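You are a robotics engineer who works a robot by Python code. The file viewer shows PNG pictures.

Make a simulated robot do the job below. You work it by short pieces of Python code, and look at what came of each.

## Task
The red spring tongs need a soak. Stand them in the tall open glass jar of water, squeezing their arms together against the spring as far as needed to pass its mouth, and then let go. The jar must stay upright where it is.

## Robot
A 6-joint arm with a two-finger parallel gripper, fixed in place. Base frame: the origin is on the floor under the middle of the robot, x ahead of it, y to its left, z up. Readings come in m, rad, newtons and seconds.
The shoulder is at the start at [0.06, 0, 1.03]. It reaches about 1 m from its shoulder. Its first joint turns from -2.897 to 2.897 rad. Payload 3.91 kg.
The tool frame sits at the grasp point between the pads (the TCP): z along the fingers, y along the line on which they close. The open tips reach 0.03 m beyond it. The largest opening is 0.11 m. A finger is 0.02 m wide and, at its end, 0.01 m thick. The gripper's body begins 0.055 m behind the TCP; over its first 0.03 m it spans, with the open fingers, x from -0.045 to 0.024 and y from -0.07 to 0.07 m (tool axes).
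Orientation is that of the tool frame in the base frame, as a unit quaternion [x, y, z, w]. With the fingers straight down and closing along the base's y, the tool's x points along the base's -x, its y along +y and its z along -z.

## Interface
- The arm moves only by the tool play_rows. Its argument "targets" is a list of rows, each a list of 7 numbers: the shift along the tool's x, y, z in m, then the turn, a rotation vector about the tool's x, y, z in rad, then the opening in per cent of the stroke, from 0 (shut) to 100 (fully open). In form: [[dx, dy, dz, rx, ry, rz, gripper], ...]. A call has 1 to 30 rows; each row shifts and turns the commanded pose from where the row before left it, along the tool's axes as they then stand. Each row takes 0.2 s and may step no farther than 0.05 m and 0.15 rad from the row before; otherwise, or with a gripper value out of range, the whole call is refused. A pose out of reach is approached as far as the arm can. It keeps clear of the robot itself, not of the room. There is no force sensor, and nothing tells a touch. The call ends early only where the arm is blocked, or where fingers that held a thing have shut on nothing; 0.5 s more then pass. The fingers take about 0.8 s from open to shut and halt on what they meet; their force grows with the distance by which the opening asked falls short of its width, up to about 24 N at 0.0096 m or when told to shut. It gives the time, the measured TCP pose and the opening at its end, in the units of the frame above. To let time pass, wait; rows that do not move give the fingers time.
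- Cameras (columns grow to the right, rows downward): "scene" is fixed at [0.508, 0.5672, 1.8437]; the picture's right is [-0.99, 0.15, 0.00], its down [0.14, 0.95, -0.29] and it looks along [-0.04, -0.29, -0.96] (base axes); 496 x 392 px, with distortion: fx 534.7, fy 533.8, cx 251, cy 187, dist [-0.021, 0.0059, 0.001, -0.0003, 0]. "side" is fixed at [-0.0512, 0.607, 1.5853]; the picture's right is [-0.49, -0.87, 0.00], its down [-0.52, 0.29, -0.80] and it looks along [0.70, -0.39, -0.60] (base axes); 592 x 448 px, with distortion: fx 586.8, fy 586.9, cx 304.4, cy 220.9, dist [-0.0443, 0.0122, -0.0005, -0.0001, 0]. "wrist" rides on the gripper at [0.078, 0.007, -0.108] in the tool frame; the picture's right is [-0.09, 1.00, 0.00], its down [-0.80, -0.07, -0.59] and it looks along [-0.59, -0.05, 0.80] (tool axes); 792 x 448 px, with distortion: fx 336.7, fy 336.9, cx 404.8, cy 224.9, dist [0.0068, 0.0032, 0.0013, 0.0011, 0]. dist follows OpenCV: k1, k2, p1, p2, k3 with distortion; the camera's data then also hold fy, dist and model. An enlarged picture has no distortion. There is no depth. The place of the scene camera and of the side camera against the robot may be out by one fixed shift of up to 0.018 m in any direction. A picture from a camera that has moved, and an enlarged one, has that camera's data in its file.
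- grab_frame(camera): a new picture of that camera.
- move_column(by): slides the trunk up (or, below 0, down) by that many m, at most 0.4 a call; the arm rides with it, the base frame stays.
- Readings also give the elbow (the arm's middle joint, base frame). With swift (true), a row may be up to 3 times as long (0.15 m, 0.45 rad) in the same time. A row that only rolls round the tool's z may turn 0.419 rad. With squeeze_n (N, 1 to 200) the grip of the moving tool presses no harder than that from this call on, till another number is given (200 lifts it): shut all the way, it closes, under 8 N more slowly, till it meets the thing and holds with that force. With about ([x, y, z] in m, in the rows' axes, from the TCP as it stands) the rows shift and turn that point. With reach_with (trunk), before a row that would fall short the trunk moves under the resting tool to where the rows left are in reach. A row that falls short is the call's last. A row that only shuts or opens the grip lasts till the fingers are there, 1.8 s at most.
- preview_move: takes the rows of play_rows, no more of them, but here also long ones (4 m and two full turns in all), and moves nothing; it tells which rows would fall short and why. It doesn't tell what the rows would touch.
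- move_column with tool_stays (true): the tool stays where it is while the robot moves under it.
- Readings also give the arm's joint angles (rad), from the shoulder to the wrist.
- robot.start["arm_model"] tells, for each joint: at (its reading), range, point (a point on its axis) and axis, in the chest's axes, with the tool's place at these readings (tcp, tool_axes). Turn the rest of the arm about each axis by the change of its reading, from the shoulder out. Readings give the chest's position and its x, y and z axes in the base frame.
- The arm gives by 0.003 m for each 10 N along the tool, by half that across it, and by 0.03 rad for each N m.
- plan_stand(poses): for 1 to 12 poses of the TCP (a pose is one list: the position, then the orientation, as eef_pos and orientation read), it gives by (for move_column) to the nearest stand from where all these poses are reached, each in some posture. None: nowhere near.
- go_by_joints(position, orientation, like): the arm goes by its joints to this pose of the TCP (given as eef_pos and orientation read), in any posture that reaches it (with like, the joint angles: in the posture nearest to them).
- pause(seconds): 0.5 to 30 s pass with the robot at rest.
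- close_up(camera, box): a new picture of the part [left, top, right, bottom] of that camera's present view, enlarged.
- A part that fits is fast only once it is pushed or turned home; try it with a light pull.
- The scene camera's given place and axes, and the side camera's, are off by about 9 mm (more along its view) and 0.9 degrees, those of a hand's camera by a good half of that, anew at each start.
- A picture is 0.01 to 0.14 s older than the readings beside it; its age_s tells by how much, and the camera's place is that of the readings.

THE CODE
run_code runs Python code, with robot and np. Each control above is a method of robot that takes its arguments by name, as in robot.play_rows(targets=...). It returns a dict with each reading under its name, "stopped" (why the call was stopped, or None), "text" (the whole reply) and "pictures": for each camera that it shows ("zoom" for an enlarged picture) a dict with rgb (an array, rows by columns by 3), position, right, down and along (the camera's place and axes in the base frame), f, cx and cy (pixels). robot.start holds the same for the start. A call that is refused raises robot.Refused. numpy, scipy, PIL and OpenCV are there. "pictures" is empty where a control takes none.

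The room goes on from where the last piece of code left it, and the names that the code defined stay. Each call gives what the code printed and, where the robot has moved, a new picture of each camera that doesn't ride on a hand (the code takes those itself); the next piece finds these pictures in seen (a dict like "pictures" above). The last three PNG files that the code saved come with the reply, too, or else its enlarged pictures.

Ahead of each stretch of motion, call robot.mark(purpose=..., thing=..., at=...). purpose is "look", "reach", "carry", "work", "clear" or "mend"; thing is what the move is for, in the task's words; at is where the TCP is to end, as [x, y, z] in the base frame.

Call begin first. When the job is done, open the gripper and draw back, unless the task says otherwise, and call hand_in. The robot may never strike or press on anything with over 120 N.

Request:
begin()

```text
The code runs in /workdir/runs/start0.
time_s: 0.0
eef_pos: [0.1725, 0.3152, 1.1402]
orientation: [0.0, 1.0, 0.0, 0.0]
opening: 0.1101
joint angles: [-1.422, 0.079, 0.0, 1.688, 0.0, 1.375, 1.422]
elbow: [0.0578, -0.0159, 1.4629]
trunk travel left (down, up): [-0.445, 0.095]
chest position: [-0.0001, 0.0008, 1.0304]
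chest axes: [[1.0, 0.0004, 0.0003], [-0.0004, 1.0, -0.0007], [-0.0003, 0.0007, 1.0]]
at 0 s; pictures: scene, side
```

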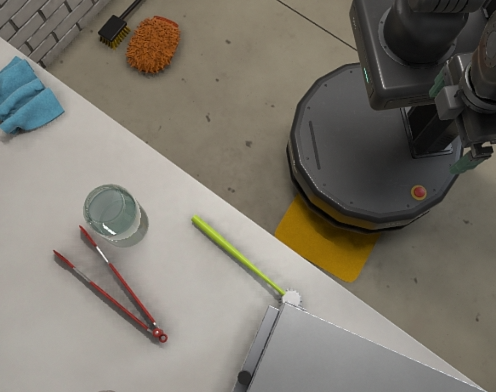

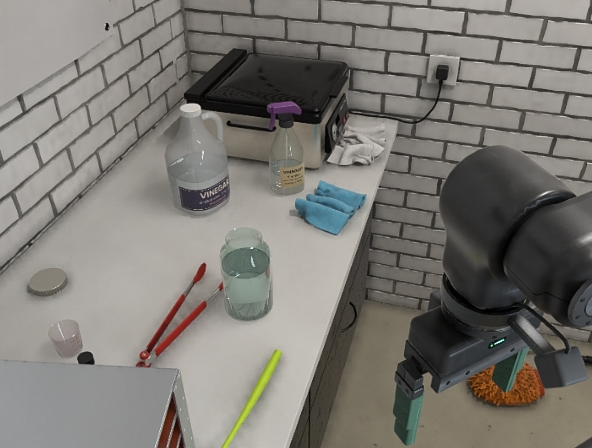

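```python
print(robot.start.keys())
print(robot.start['arm_model'])
print(robot.start['text'])
for k,p in robot.start['pictures'].items():
    print(k,{a:b for a,b in p.items() if a!='rgb'})
from PIL import Image
z1=robot.close_up(camera='scene',box=[30,170,210,360]); 
print(z1['text'])
z1=z1['pictures']['zoom']
z2=robot.close_up(camera='side',box=[120,210,300,390])['pictures']['zoom']
w=robot.grab_frame(camera='wrist')['pictures']['wrist']
for n,p in (('z1',z1),('z2',z2),('w',w)):
    Image.fromarray(p['rgb']).save(n+'.png'); print(n,p['rgb'].shape,{a:b for a,b in p.items() if a!='rgb'})
```

```text
dict_keys(['stopped', 'text', 'time_s', 'eef_pos', 'orientation', 'opening', 'joint angles', 'elbow', 'trunk travel left (down, up)', 'chest position', 'chest axes', 'pictures', 'arm_model'])
{'at': [-1.42209, 0.07784, 0.0, 1.68791, 0.0, 1.37584, 1.42157], 'range': [[-2.86234, 2.86234], [-1.46608, 2.05949], [0.0, 0.0], [0.03491, 2.6529], [-2.86234, 2.86234], [-2.00713, 2.00713], [-3.00197, 3.00197]], 'point': [[0.0603, -0.0006, -0.1799], [0.0603, -0.0007, 0.0001], [0.0619, 0.0091, 0.1287], [0.058, -0.0172, 0.4327], [0.0733, 0.085, 0.3614], [0.1733, 0.3129, 0.3141], [0.1733, 0.313, 0.2441]], 'axis': [[-0.0003, 0.0007, -1.0], [-0.989, 0.1482, 0.0004], [0.0, 0.0, 0.0], [-0.989, 0.1482, 0.0004], [0.1453, 0.9704, -0.1931], [-0.989, 0.1482, 0.0004], [-0.0003, 0.0007, -1.0]], 'slides': [False, False, False, False, False, False, False], 'tcp': [0.1732, 0.3131, 0.1091], 'tool_axes': [[-1.0, -0.0004, 0.0003], [-0.0004, 1.0, 0.0007], [-0.0003, 0.0007, -1.0]]}
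time_s: 0.0
eef_pos: [0.1725, 0.3152, 1.1402]
orientation: [0.0, 1.0, 0.0, 0.0]
opening: 0.1101
joint angles: [-1.422, 0.079, 0.0, 1.688, 0.0, 1.375, 1.422]
elbow: [0.0578, -0.0159, 1.4629]
trunk travel left (down, up): [-0.445, 0.095]
chest position: [-0.0001, 0.0008, 1.0304]
chest axes: [[1.0, 0.0004, 0.0003], [-0.0004, 1.0, -0.0007], [-0.0003, 0.0007, 1.0]]
scene {'position': array([0.508 , 0.5672, 1.8437]), 'right': array([-0.9887,  0.1496,  0.    ]), 'down': array([ 0.1432,  0.9461, -0.2906]), 'along': array([-0.0435, -0.2874, -0.9568]), 'f': 534.7, 'cx': 251.0, 'cy': 187.0, 'fy': 533.8, 'dist': array([-0.021 ,  0.0059,  0.001 , -0.0003,  0.    ]), 'model': 'radial', 'age_s': 0.047}
wrist {'position': array([0.093 , 0.3211, 1.2475]), 'right': array([ 8.93e-02,  9.96e-01, -7.00e-04]), 'down': array([ 0.8001, -0.0713,  0.5955]), 'along': array([ 0.5931, -0.0538, -0.8033]), 'f': 336.7, 'cx': 404.8, 'cy': 224.9, 'fy': 336.9, 'dist': array([0.0068, 0.0032, 0.0013, 0.0011, 0.    ]), 'model': 'radial', 'age_s': 0.024}
side {'position': array([-0.0512,  0.607 ,  1.5853]), 'right': array([-0.4862, -0.8739,  0.    ]), 'down': array([-0.5218,  0.2903, -0.8022]), 'along': array([ 0.701 , -0.39  , -0.5971]), 'f': 586.8, 'cx': 304.4, 'cy': 220.9, 'fy': 586.9, 'dist': array([-0.0443,  0.0122, -0.0005, -0.0001,  0.    ]), 'model': 'radial', 'age_s': 0.044}
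2.03 times; it has an f, cx and cy of its own
z1 (388, 496, 3) {'position': array([0.508 , 0.5672, 1.8437]), 'right': array([-0.9887,  0.1496,  0.    ]), 'down': array([ 0.1432,  0.9461, -0.2906]), 'along': array([-0.0435, -0.2874, -0.9568]), 'f': 1085.4, 'cx': 514.8, 'cy': 34.7, 'age_s': 0.047}
z2 (450, 592, 3) {'position': array([-0.0512,  0.607 ,  1.5853]), 'right': array([-0.4862, -0.8739,  0.    ]), 'down': array([-0.5218,  0.2903, -0.8022]), 'along': array([ 0.701 , -0.39  , -0.5971]), 'f': 1456.8, 'cx': 532.1, 'cy': 27.0, 'age_s': 0.044}
w (448, 792, 3) {'position': array([0.093 , 0.3211, 1.2475]), 'right': array([ 8.93e-02,  9.96e-01, -7.00e-04]), 'down': array([ 0.8001, -0.0713,  0.5955]), 'along': array([ 0.5931, -0.0538, -0.8033]), 'f': 336.7, 'cx': 404.8, 'cy': 224.9, 'fy': 336.9, 'dist': array([0.0068, 0.0032, 0.0013, 0.0011, 0.    ]), 'model': 'radial', 'age_s': 0.024}
at 0 s; pictures: z1.png, z2.png, w.png
```

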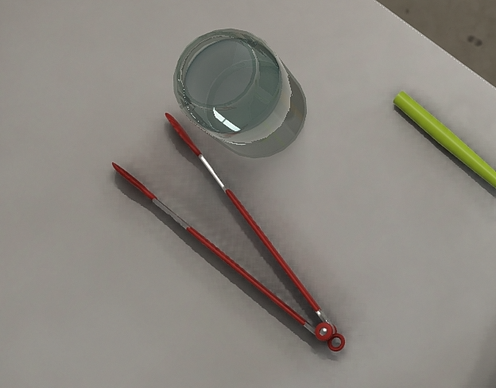

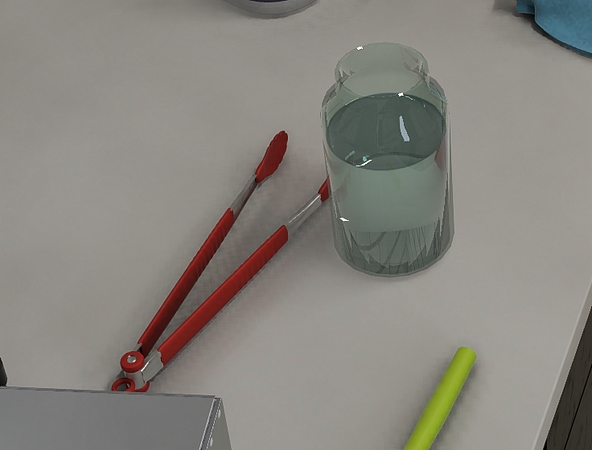

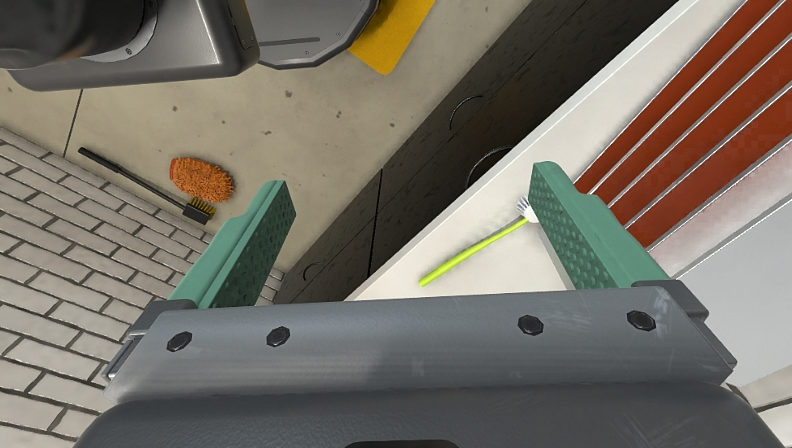

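```python
import cv2
from scipy.spatial.transform import Rotation as R
def ray(p,u,v):
    if 'dist' in p:
        K=np.array([[p['f'],0,p['cx']],[0,p.get('fy',p['f']),p['cy']],[0,0,1]])
        x,y=cv2.undistortPoints(np.array([[[u,v]]],float),K,np.array(p['dist']))[0,0]
    else:
        x=(u-p['cx'])/p['f']; y=(v-p['cy'])/p['f']
    d=np.array(p['right'])*x+np.array(p['down'])*y+np.array(p['along'])
    return np.array(p['position']),d/np.linalg.norm(d)
def proj(p,X):
    X=np.atleast_2d(X)-p['position']
    c=np.stack([X@p['right'],X@p['down'],X@p['along']],1)
    if 'dist' in p:
        K=np.array([[p['f'],0,p['cx']],[0,p.get('fy',p['f']),p['cy']],[0,0,1]])
        return cv2.projectPoints(c,np.zeros(3),np.zeros(3),K,np.array(p['dist']))[0][:,0]
    return np.stack([p['cx']+p['f']*c[:,0]/c[:,2],p['cy']+p['f']*c[:,1]/c[:,2]],1)
def tri(*obs):
    A=np.zeros((3,3));b=np.zeros(3);rs=[]
    for p,u,v in obs:
        o,d=ray(p,u,v);M=np.eye(3)-np.outer(d,d);A+=M;b+=M@o;rs.append((o,M))
    X=np.linalg.solve(A,b)
    return X,[np.linalg.norm(M@(X-o)) for o,M in rs]
def onz(p,u,v,z):
    o,d=ray(p,u,v);return o+d*(z-o[2])/d[2]
def zoom(cam,box,name=None,up=1):
    p=robot.close_up(camera=cam,box=box)['pictures']['zoom']
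    if name:
        im=Image.fromarray(p['rgb'])
        if up!=1: im=im.resize((im.width*up,im.height*up),Image.LANCZOS)
        im.save(name+'.png')
    return p
print('pivot',tri((z1,324,331),(z2,132,358)))
print('tip far',tri((z1,113,164),(z2,284,133)))
print('brush end',tri((z1,398,98),(z2,467,351)))
print('brush end',tri((z1,398,98),(z2,467,351),(w,421,284)))
sj=zoom('scene',[70,170,160,250],'sj',2)
dj=zoom('side',[190,220,310,330],'dj',2)
st=zoom('scene',[110,295,190,355],'st',2)
```

```text
pivot (array([0.68089564, 0.51589208, 0.78819371]), [np.float64(0.005159756147702952), np.float64(0.005159756147702876)])
tip far (array([0.87584769, 0.32590621, 0.77110531]), [np.float64(0.007488910882961523), np.float64(0.007488910882961462)])
brush end (array([0.58745079, 0.29930341, 0.76912804]), [np.float64(0.006020199994163808), np.float64(0.006020199994163903)])
brush end (array([0.58442521, 0.30442209, 0.77940319]), [np.float64(0.00846721135646509), np.float64(0.0056340033293422265), np.float64(0.004693428966886011)])
at 0 s; pictures: sj.png, dj.png, st.png
```

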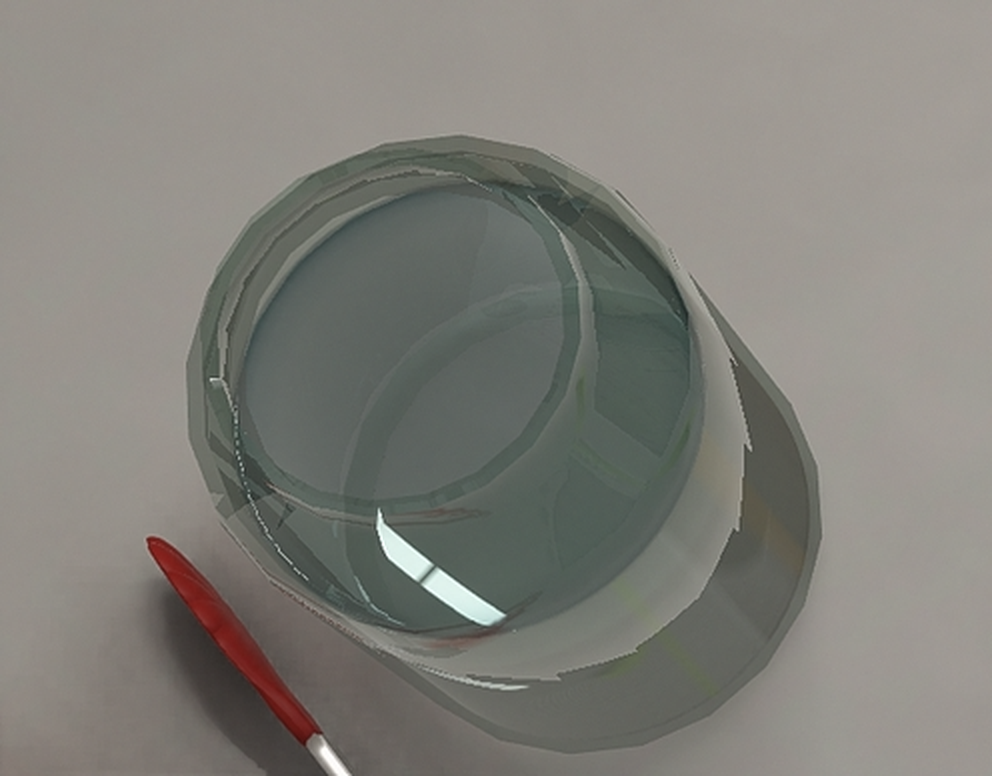

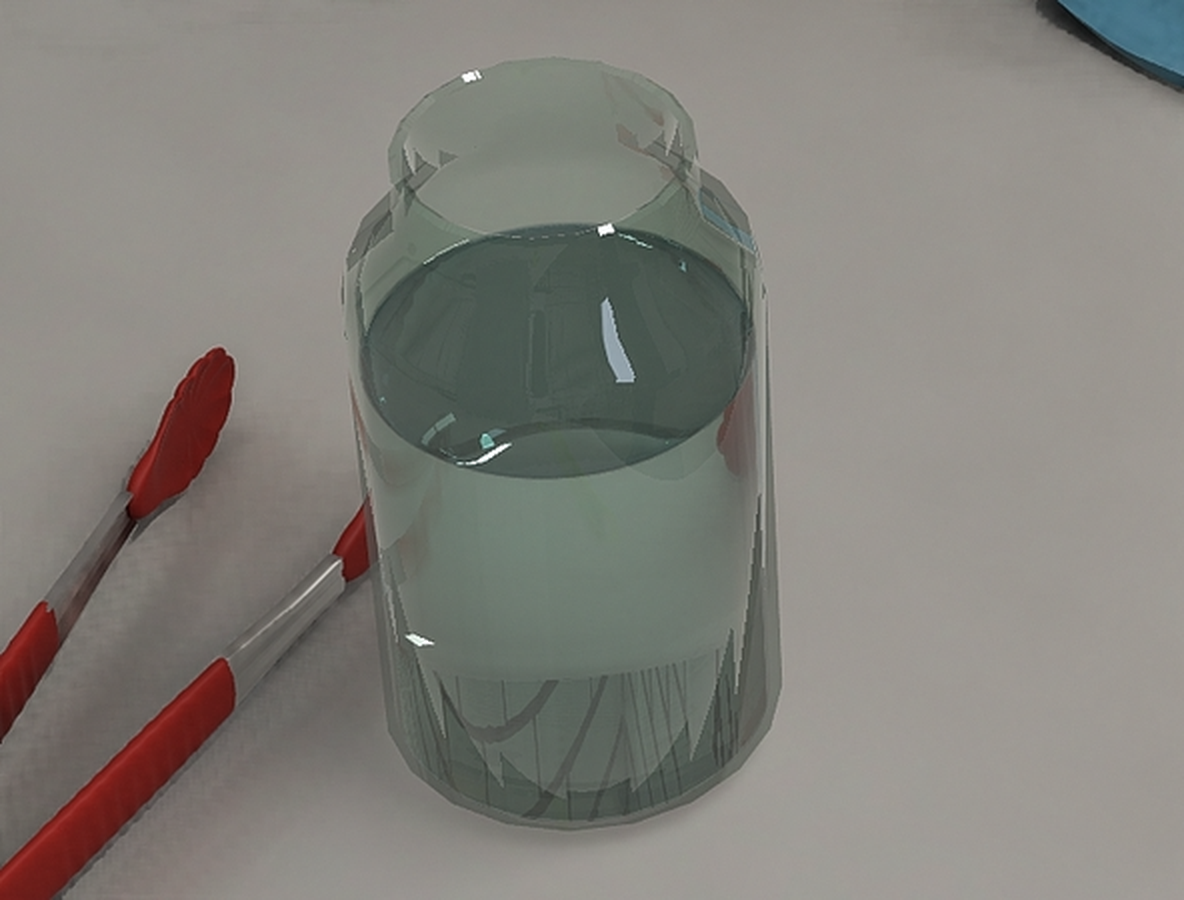

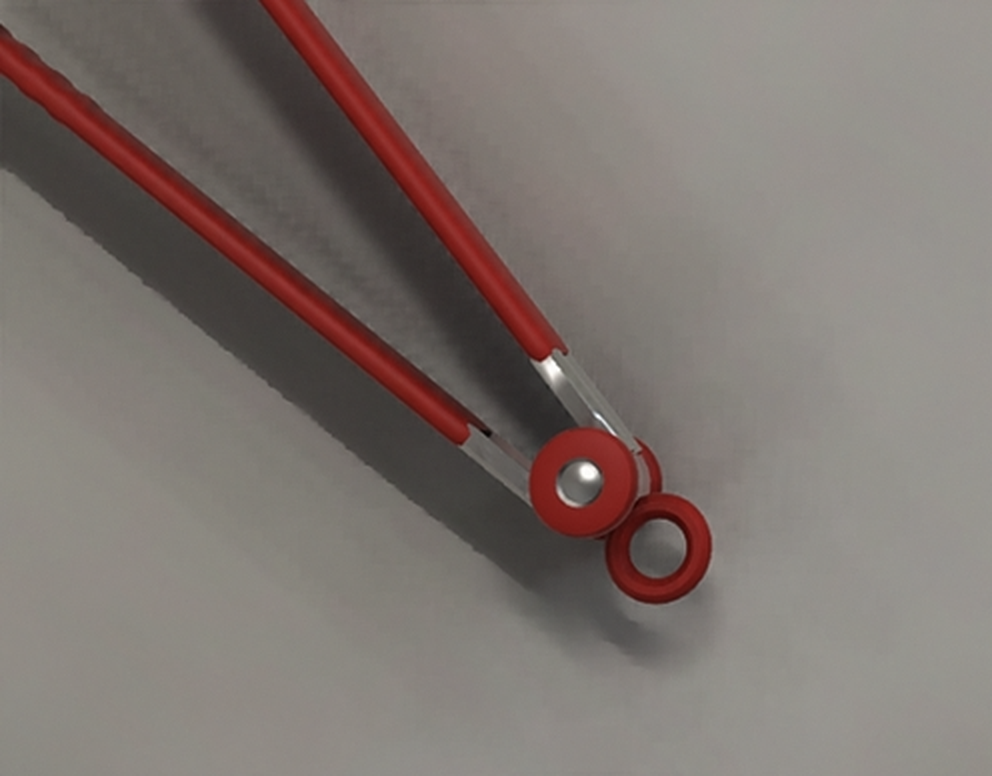

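```python
X,e=tri((sj,201.5,167.5),(dj,271.5,74));print('mouth',X,e)
d=(X-dj['position'])@dj['along'];print('mouth outer dia',(697-389)/2/dj['f']*d)
d=(X-sj['position'])@sj['along'];print('mouth outer dia',(585-222)/2/sj['f']*d)
X,e=tri((sj,590/2,525/2),(dj,583/2,688/2));print('base',X,e)
d=(X-dj['position'])@dj['along'];print('base dia',(781-385)/2/dj['f']*d)
sg=zoom('scene',[410,55,496,185],'sg',2)
dg=zoom('side',[380,320,560,448],'dg',2)
dt=zoom('side',[120,290,220,380],'dt',2)
```

```text
mouth [0.7269525  0.29264418 0.92972451] [np.float64(0.006276585886079449), np.float64(0.006276585886079513)]
mouth outer dia 0.06815675891307214
mouth outer dia 0.06633106855086562
base [0.73109121 0.2900337  0.75921042] [np.float64(0.007827444466393881), np.float64(0.007827444466393805)]
base dia 0.0963749770990876
at 0 s; pictures: sg.png, dg.png, dt.png
```

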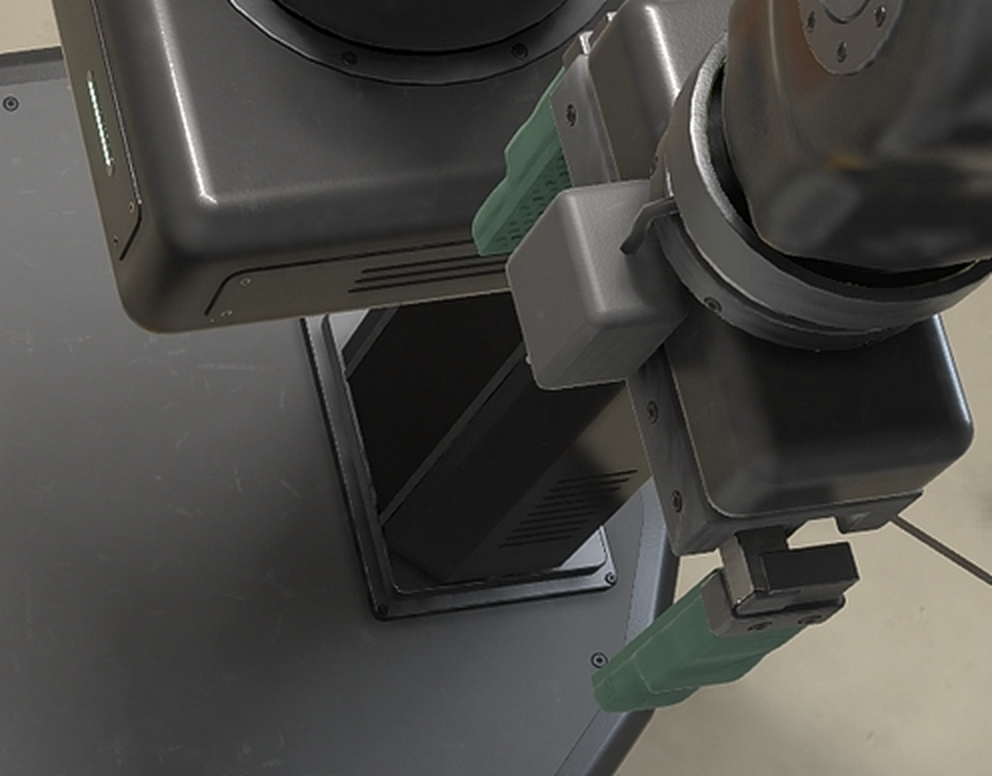

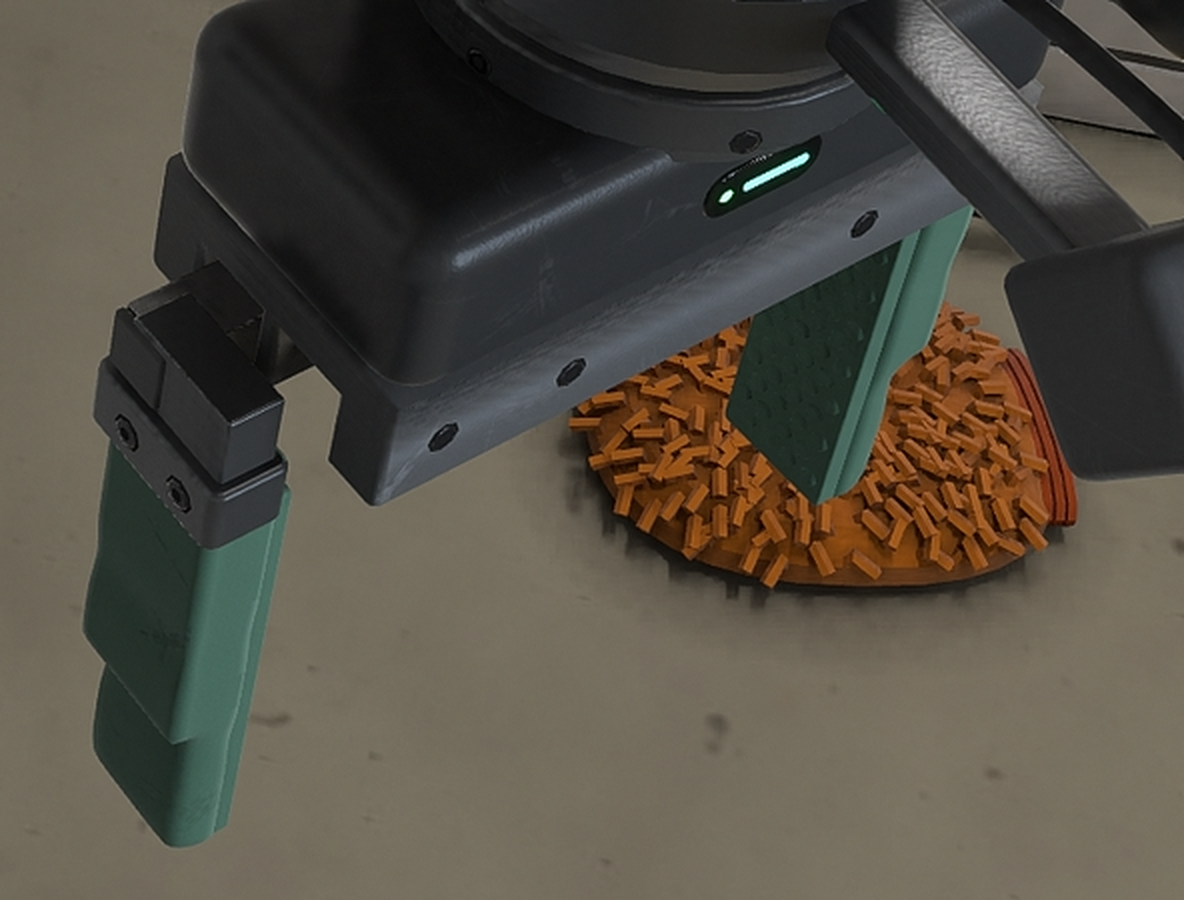

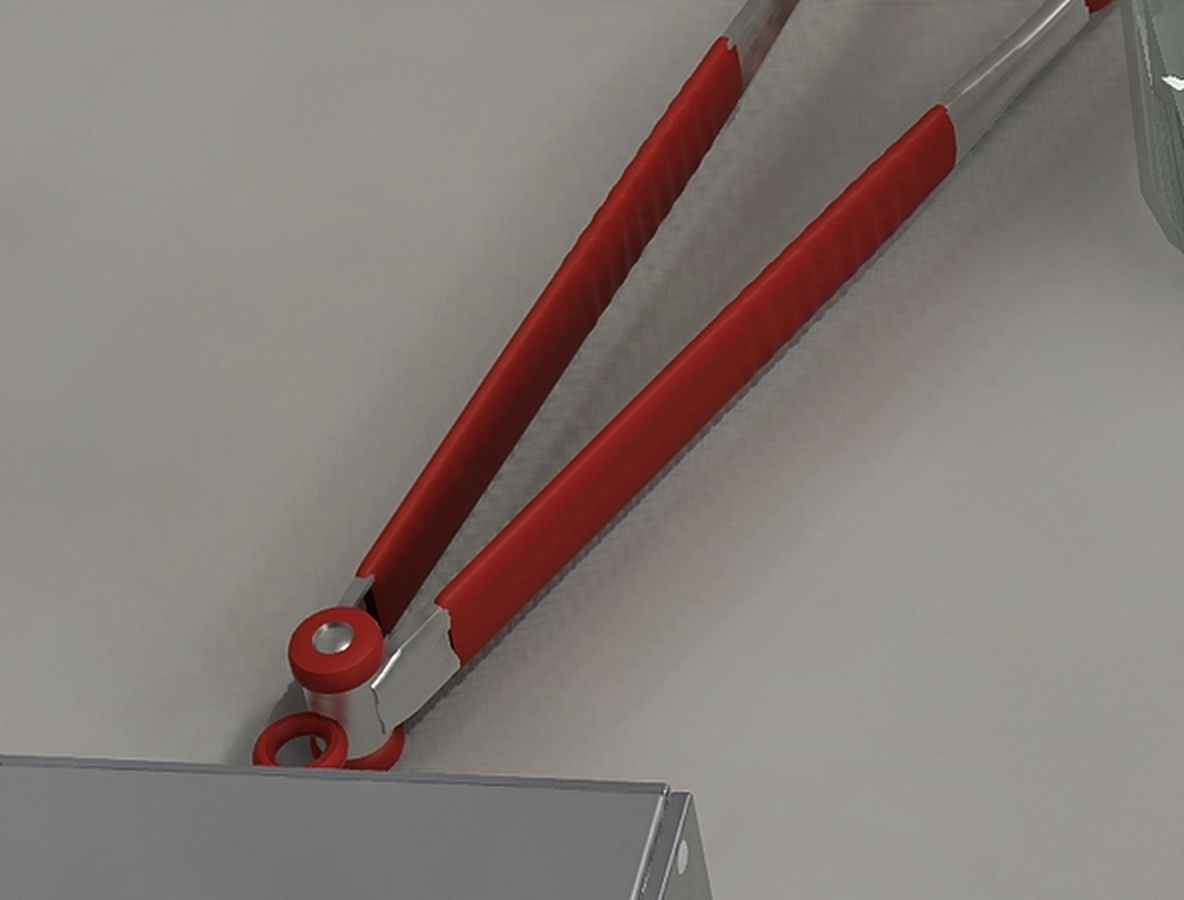

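```python
from PIL import ImageDraw
S=robot.start
def T(r): return np.array(r['eef_pos']),R.from_quat(r['orientation'])
p0,R0=T(S)
pts={ (sx,sy): p0+R0.apply([0.01*sx,0.055*sy,0.03]) for sx in (1,-1) for sy in (1,-1)}
for k,X in pts.items():
    print(k,X,'sg',proj(sg,X)[0]*2,'dg',proj(dg,X)[0]*2,'w',proj(w,X)[0])
wz=zoom('wrist',[220,110,620,320],'wz',2)
Image.fromarray(S['pictures']['scene']['rgb']).resize((496*3,392*3),Image.LANCZOS).save('sc.png')
Image.fromarray(S['pictures']['side']['rgb']).resize((592*3,448*3),Image.LANCZOS).save('sd.png')
```

```text
(1, 1) [0.1625 0.3702 1.1102] sg [692.97286738 694.72014117] dg [252.5226556  832.00713781] w [529.92398363 157.75786101]
(1, -1) [0.1625 0.2602 1.1102] sg [578.14664786 289.30892511] dg [836.04713153 510.57909759] w [286.63382654 177.49142935]
(-1, 1) [0.1825 0.3702 1.1102] sg [613.41981707 706.34602018] dg [165.12710289 721.34231626] w [524.41568736 196.29574547]
(-1, -1) [0.1825 0.2602 1.1102] sg [501.59668107 300.03919999] dg [741.04680183 415.79384079] w [298.63732495 213.19744822]
at 0 s; pictures: wz.png, sc.png, sd.png
```

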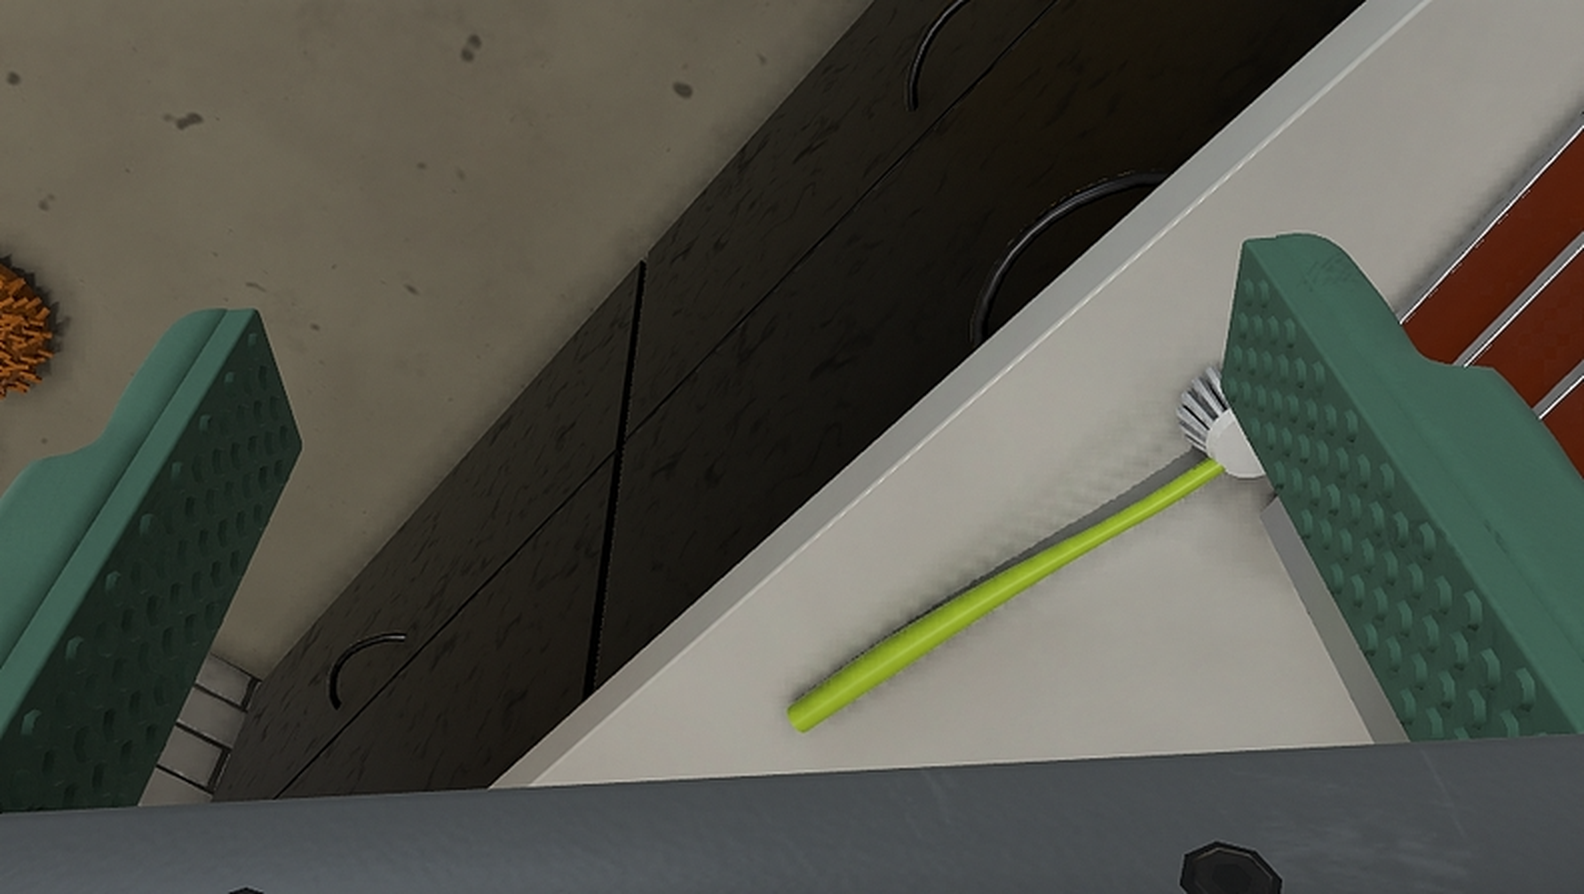

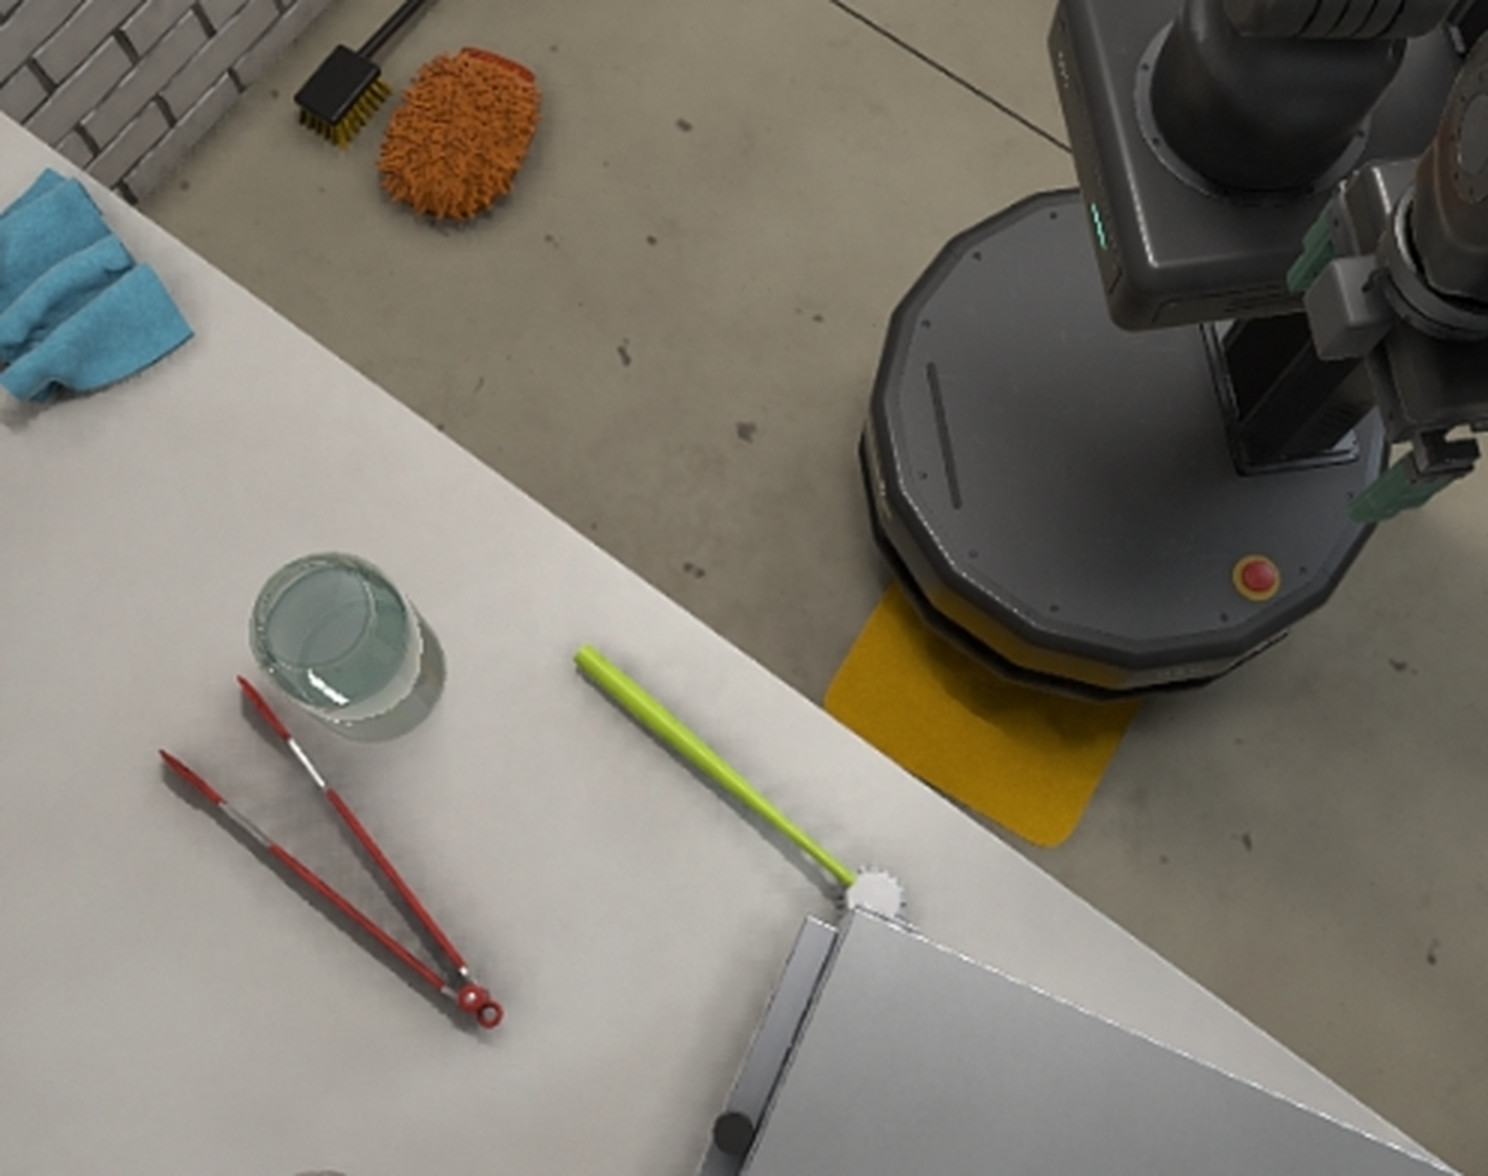

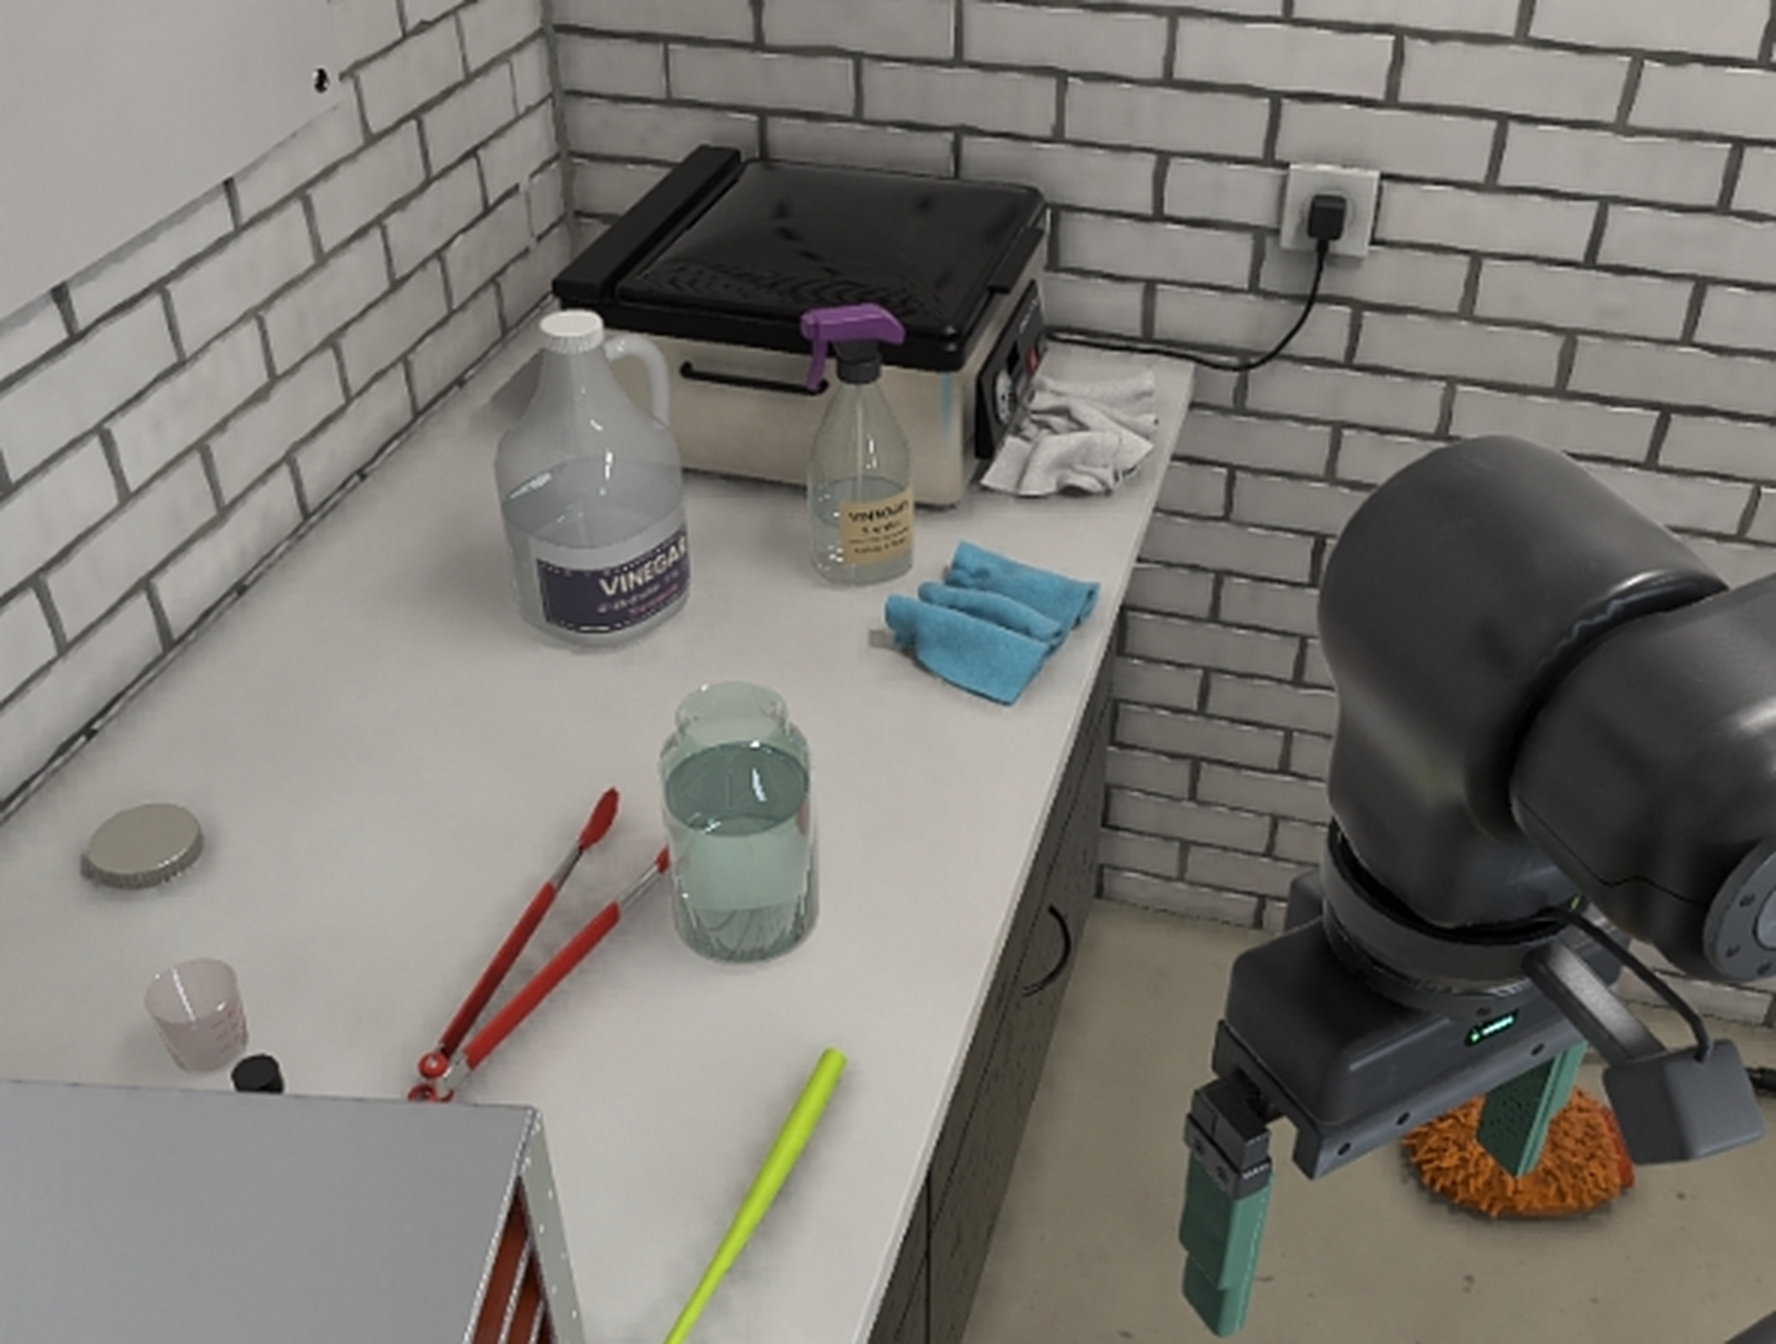

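```python
SC=S['pictures']['scene'];SD=S['pictures']['side']
for u,v in [(745,432),(694,571),(624,353),(651,240),(684,125),(818,317),(1246,841),(1431,958),(1398,665),(550,240),(184,186),(274,93)]:
    print('sc',(u,v),onz(SC,(u+.5)/3-.5,(v+.5)/3-.5,0).round(3))
for u,v in [(683,90),(471,47),(185,121),(14,78),(45,203),(411,290),(315,327)]:
    print('wz',(u,v),onz(wz,u/2,v/2,0).round(3))
sf=zoom('scene',[170,20,300,200],'sf',2)
sb=zoom('scene',[230,270,330,392],'sb',2)
scl=zoom('scene',[0,40,100,140],'scl',2)
```

```text
sc (745, 432) [ 0.41  -0.154  0.   ]
sc (694, 571) [0.497 0.014 0.   ]
sc (624, 353) [ 0.544 -0.282  0.   ]
sc (651, 240) [ 0.49  -0.433  0.   ]
sc (684, 125) [ 0.425 -0.594  0.   ]
sc (818, 317) [ 0.296 -0.294  0.   ]
sc (1246, 841) [-0.082  0.428  0.   ]
sc (1431, 958) [-0.257  0.587  0.   ]
sc (1398, 665) [-0.31   0.253  0.   ]
sc (550, 240) [ 0.618 -0.453  0.   ]
sc (184, 186) [ 1.08  -0.603  0.   ]
sc (274, 93) [ 0.955 -0.725  0.   ]
wz (683, 90) [0.542 0.232 0.   ]
wz (471, 47) [0.484 0.039 0.   ]
wz (185, 121) [ 0.529 -0.251  0.   ]
wz (14, 78) [ 0.474 -0.398  0.   ]
wz (45, 203) [ 0.6   -0.419  0.   ]
wz (411, 290) [ 0.729 -0.076  0.   ]
wz (315, 327) [ 0.763 -0.188  0.   ]
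at 0 s; pictures: sf.png, sb.png, scl.png
```

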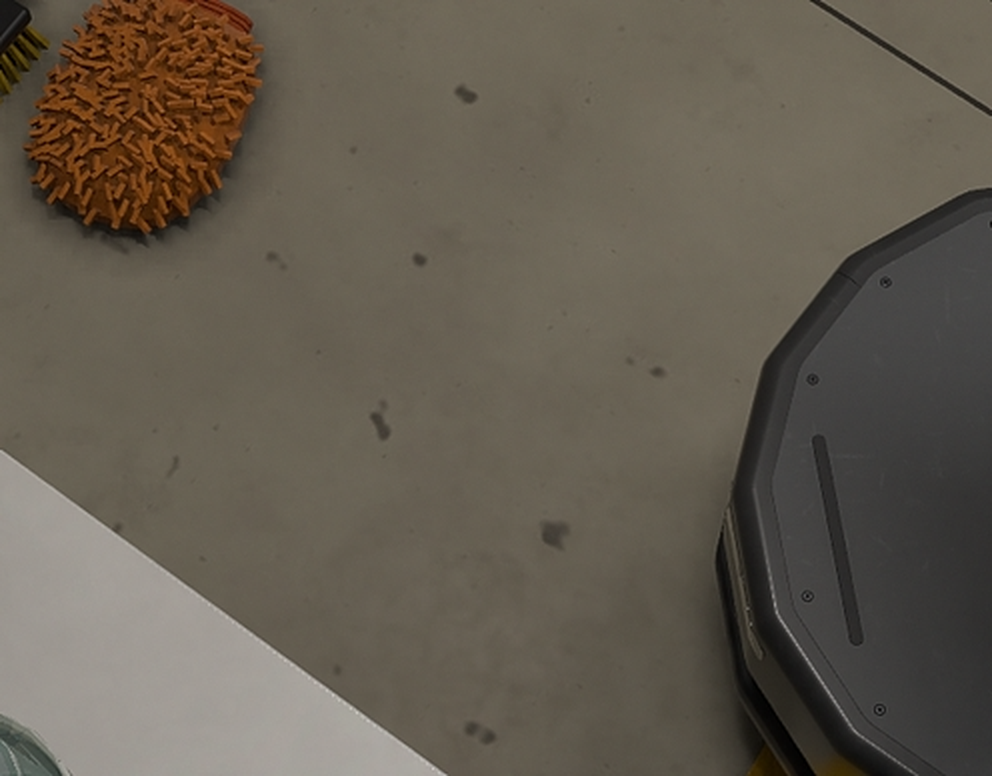

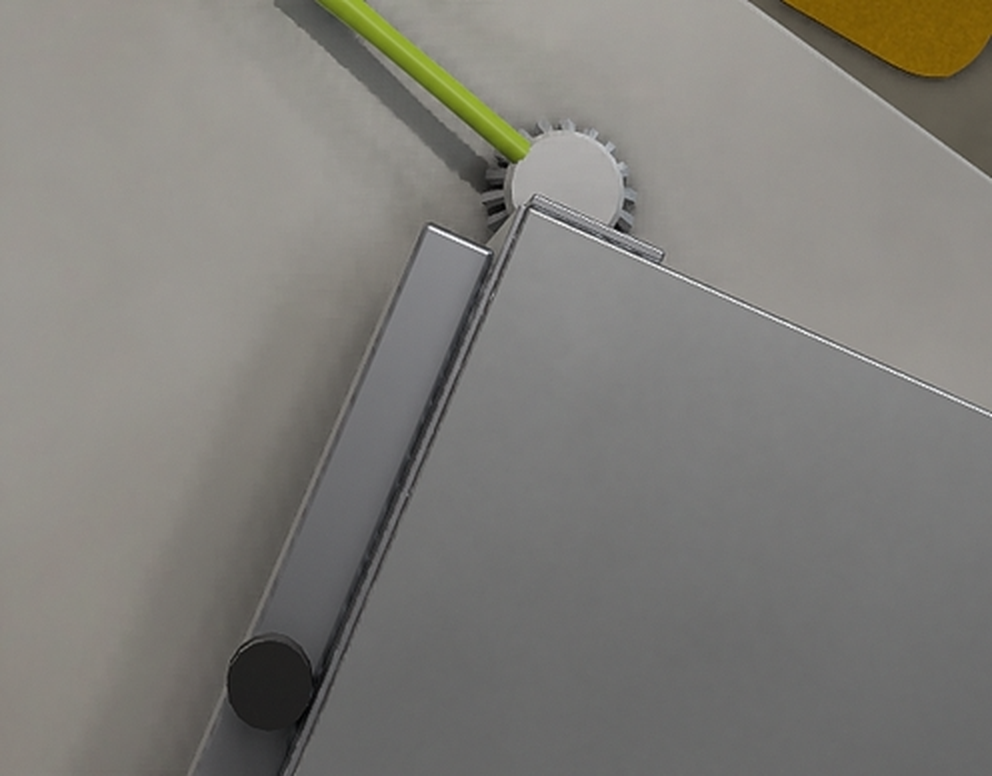

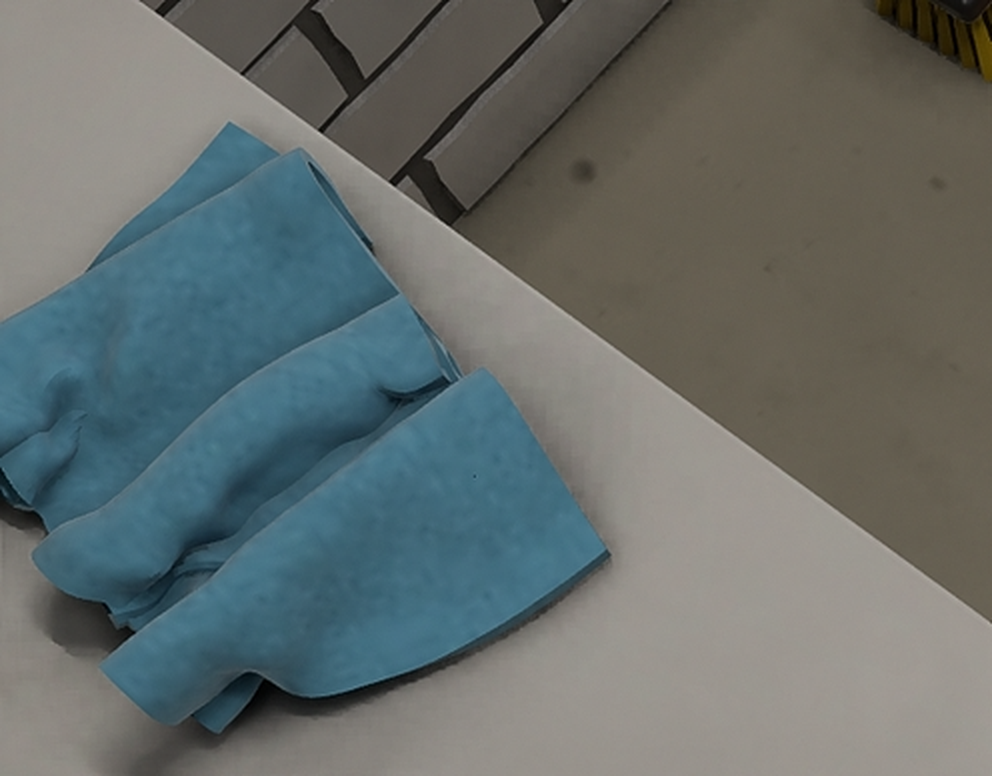

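```python
dcl=zoom('side',[280,165,390,245],'dcl',2)
sti=zoom('scene',[45,215,135,295],'sti',2)
db=zoom('side',[140,335,300,448],'db',2)
```

```text
at 0 s; pictures: dcl.png, sti.png, db.png
```

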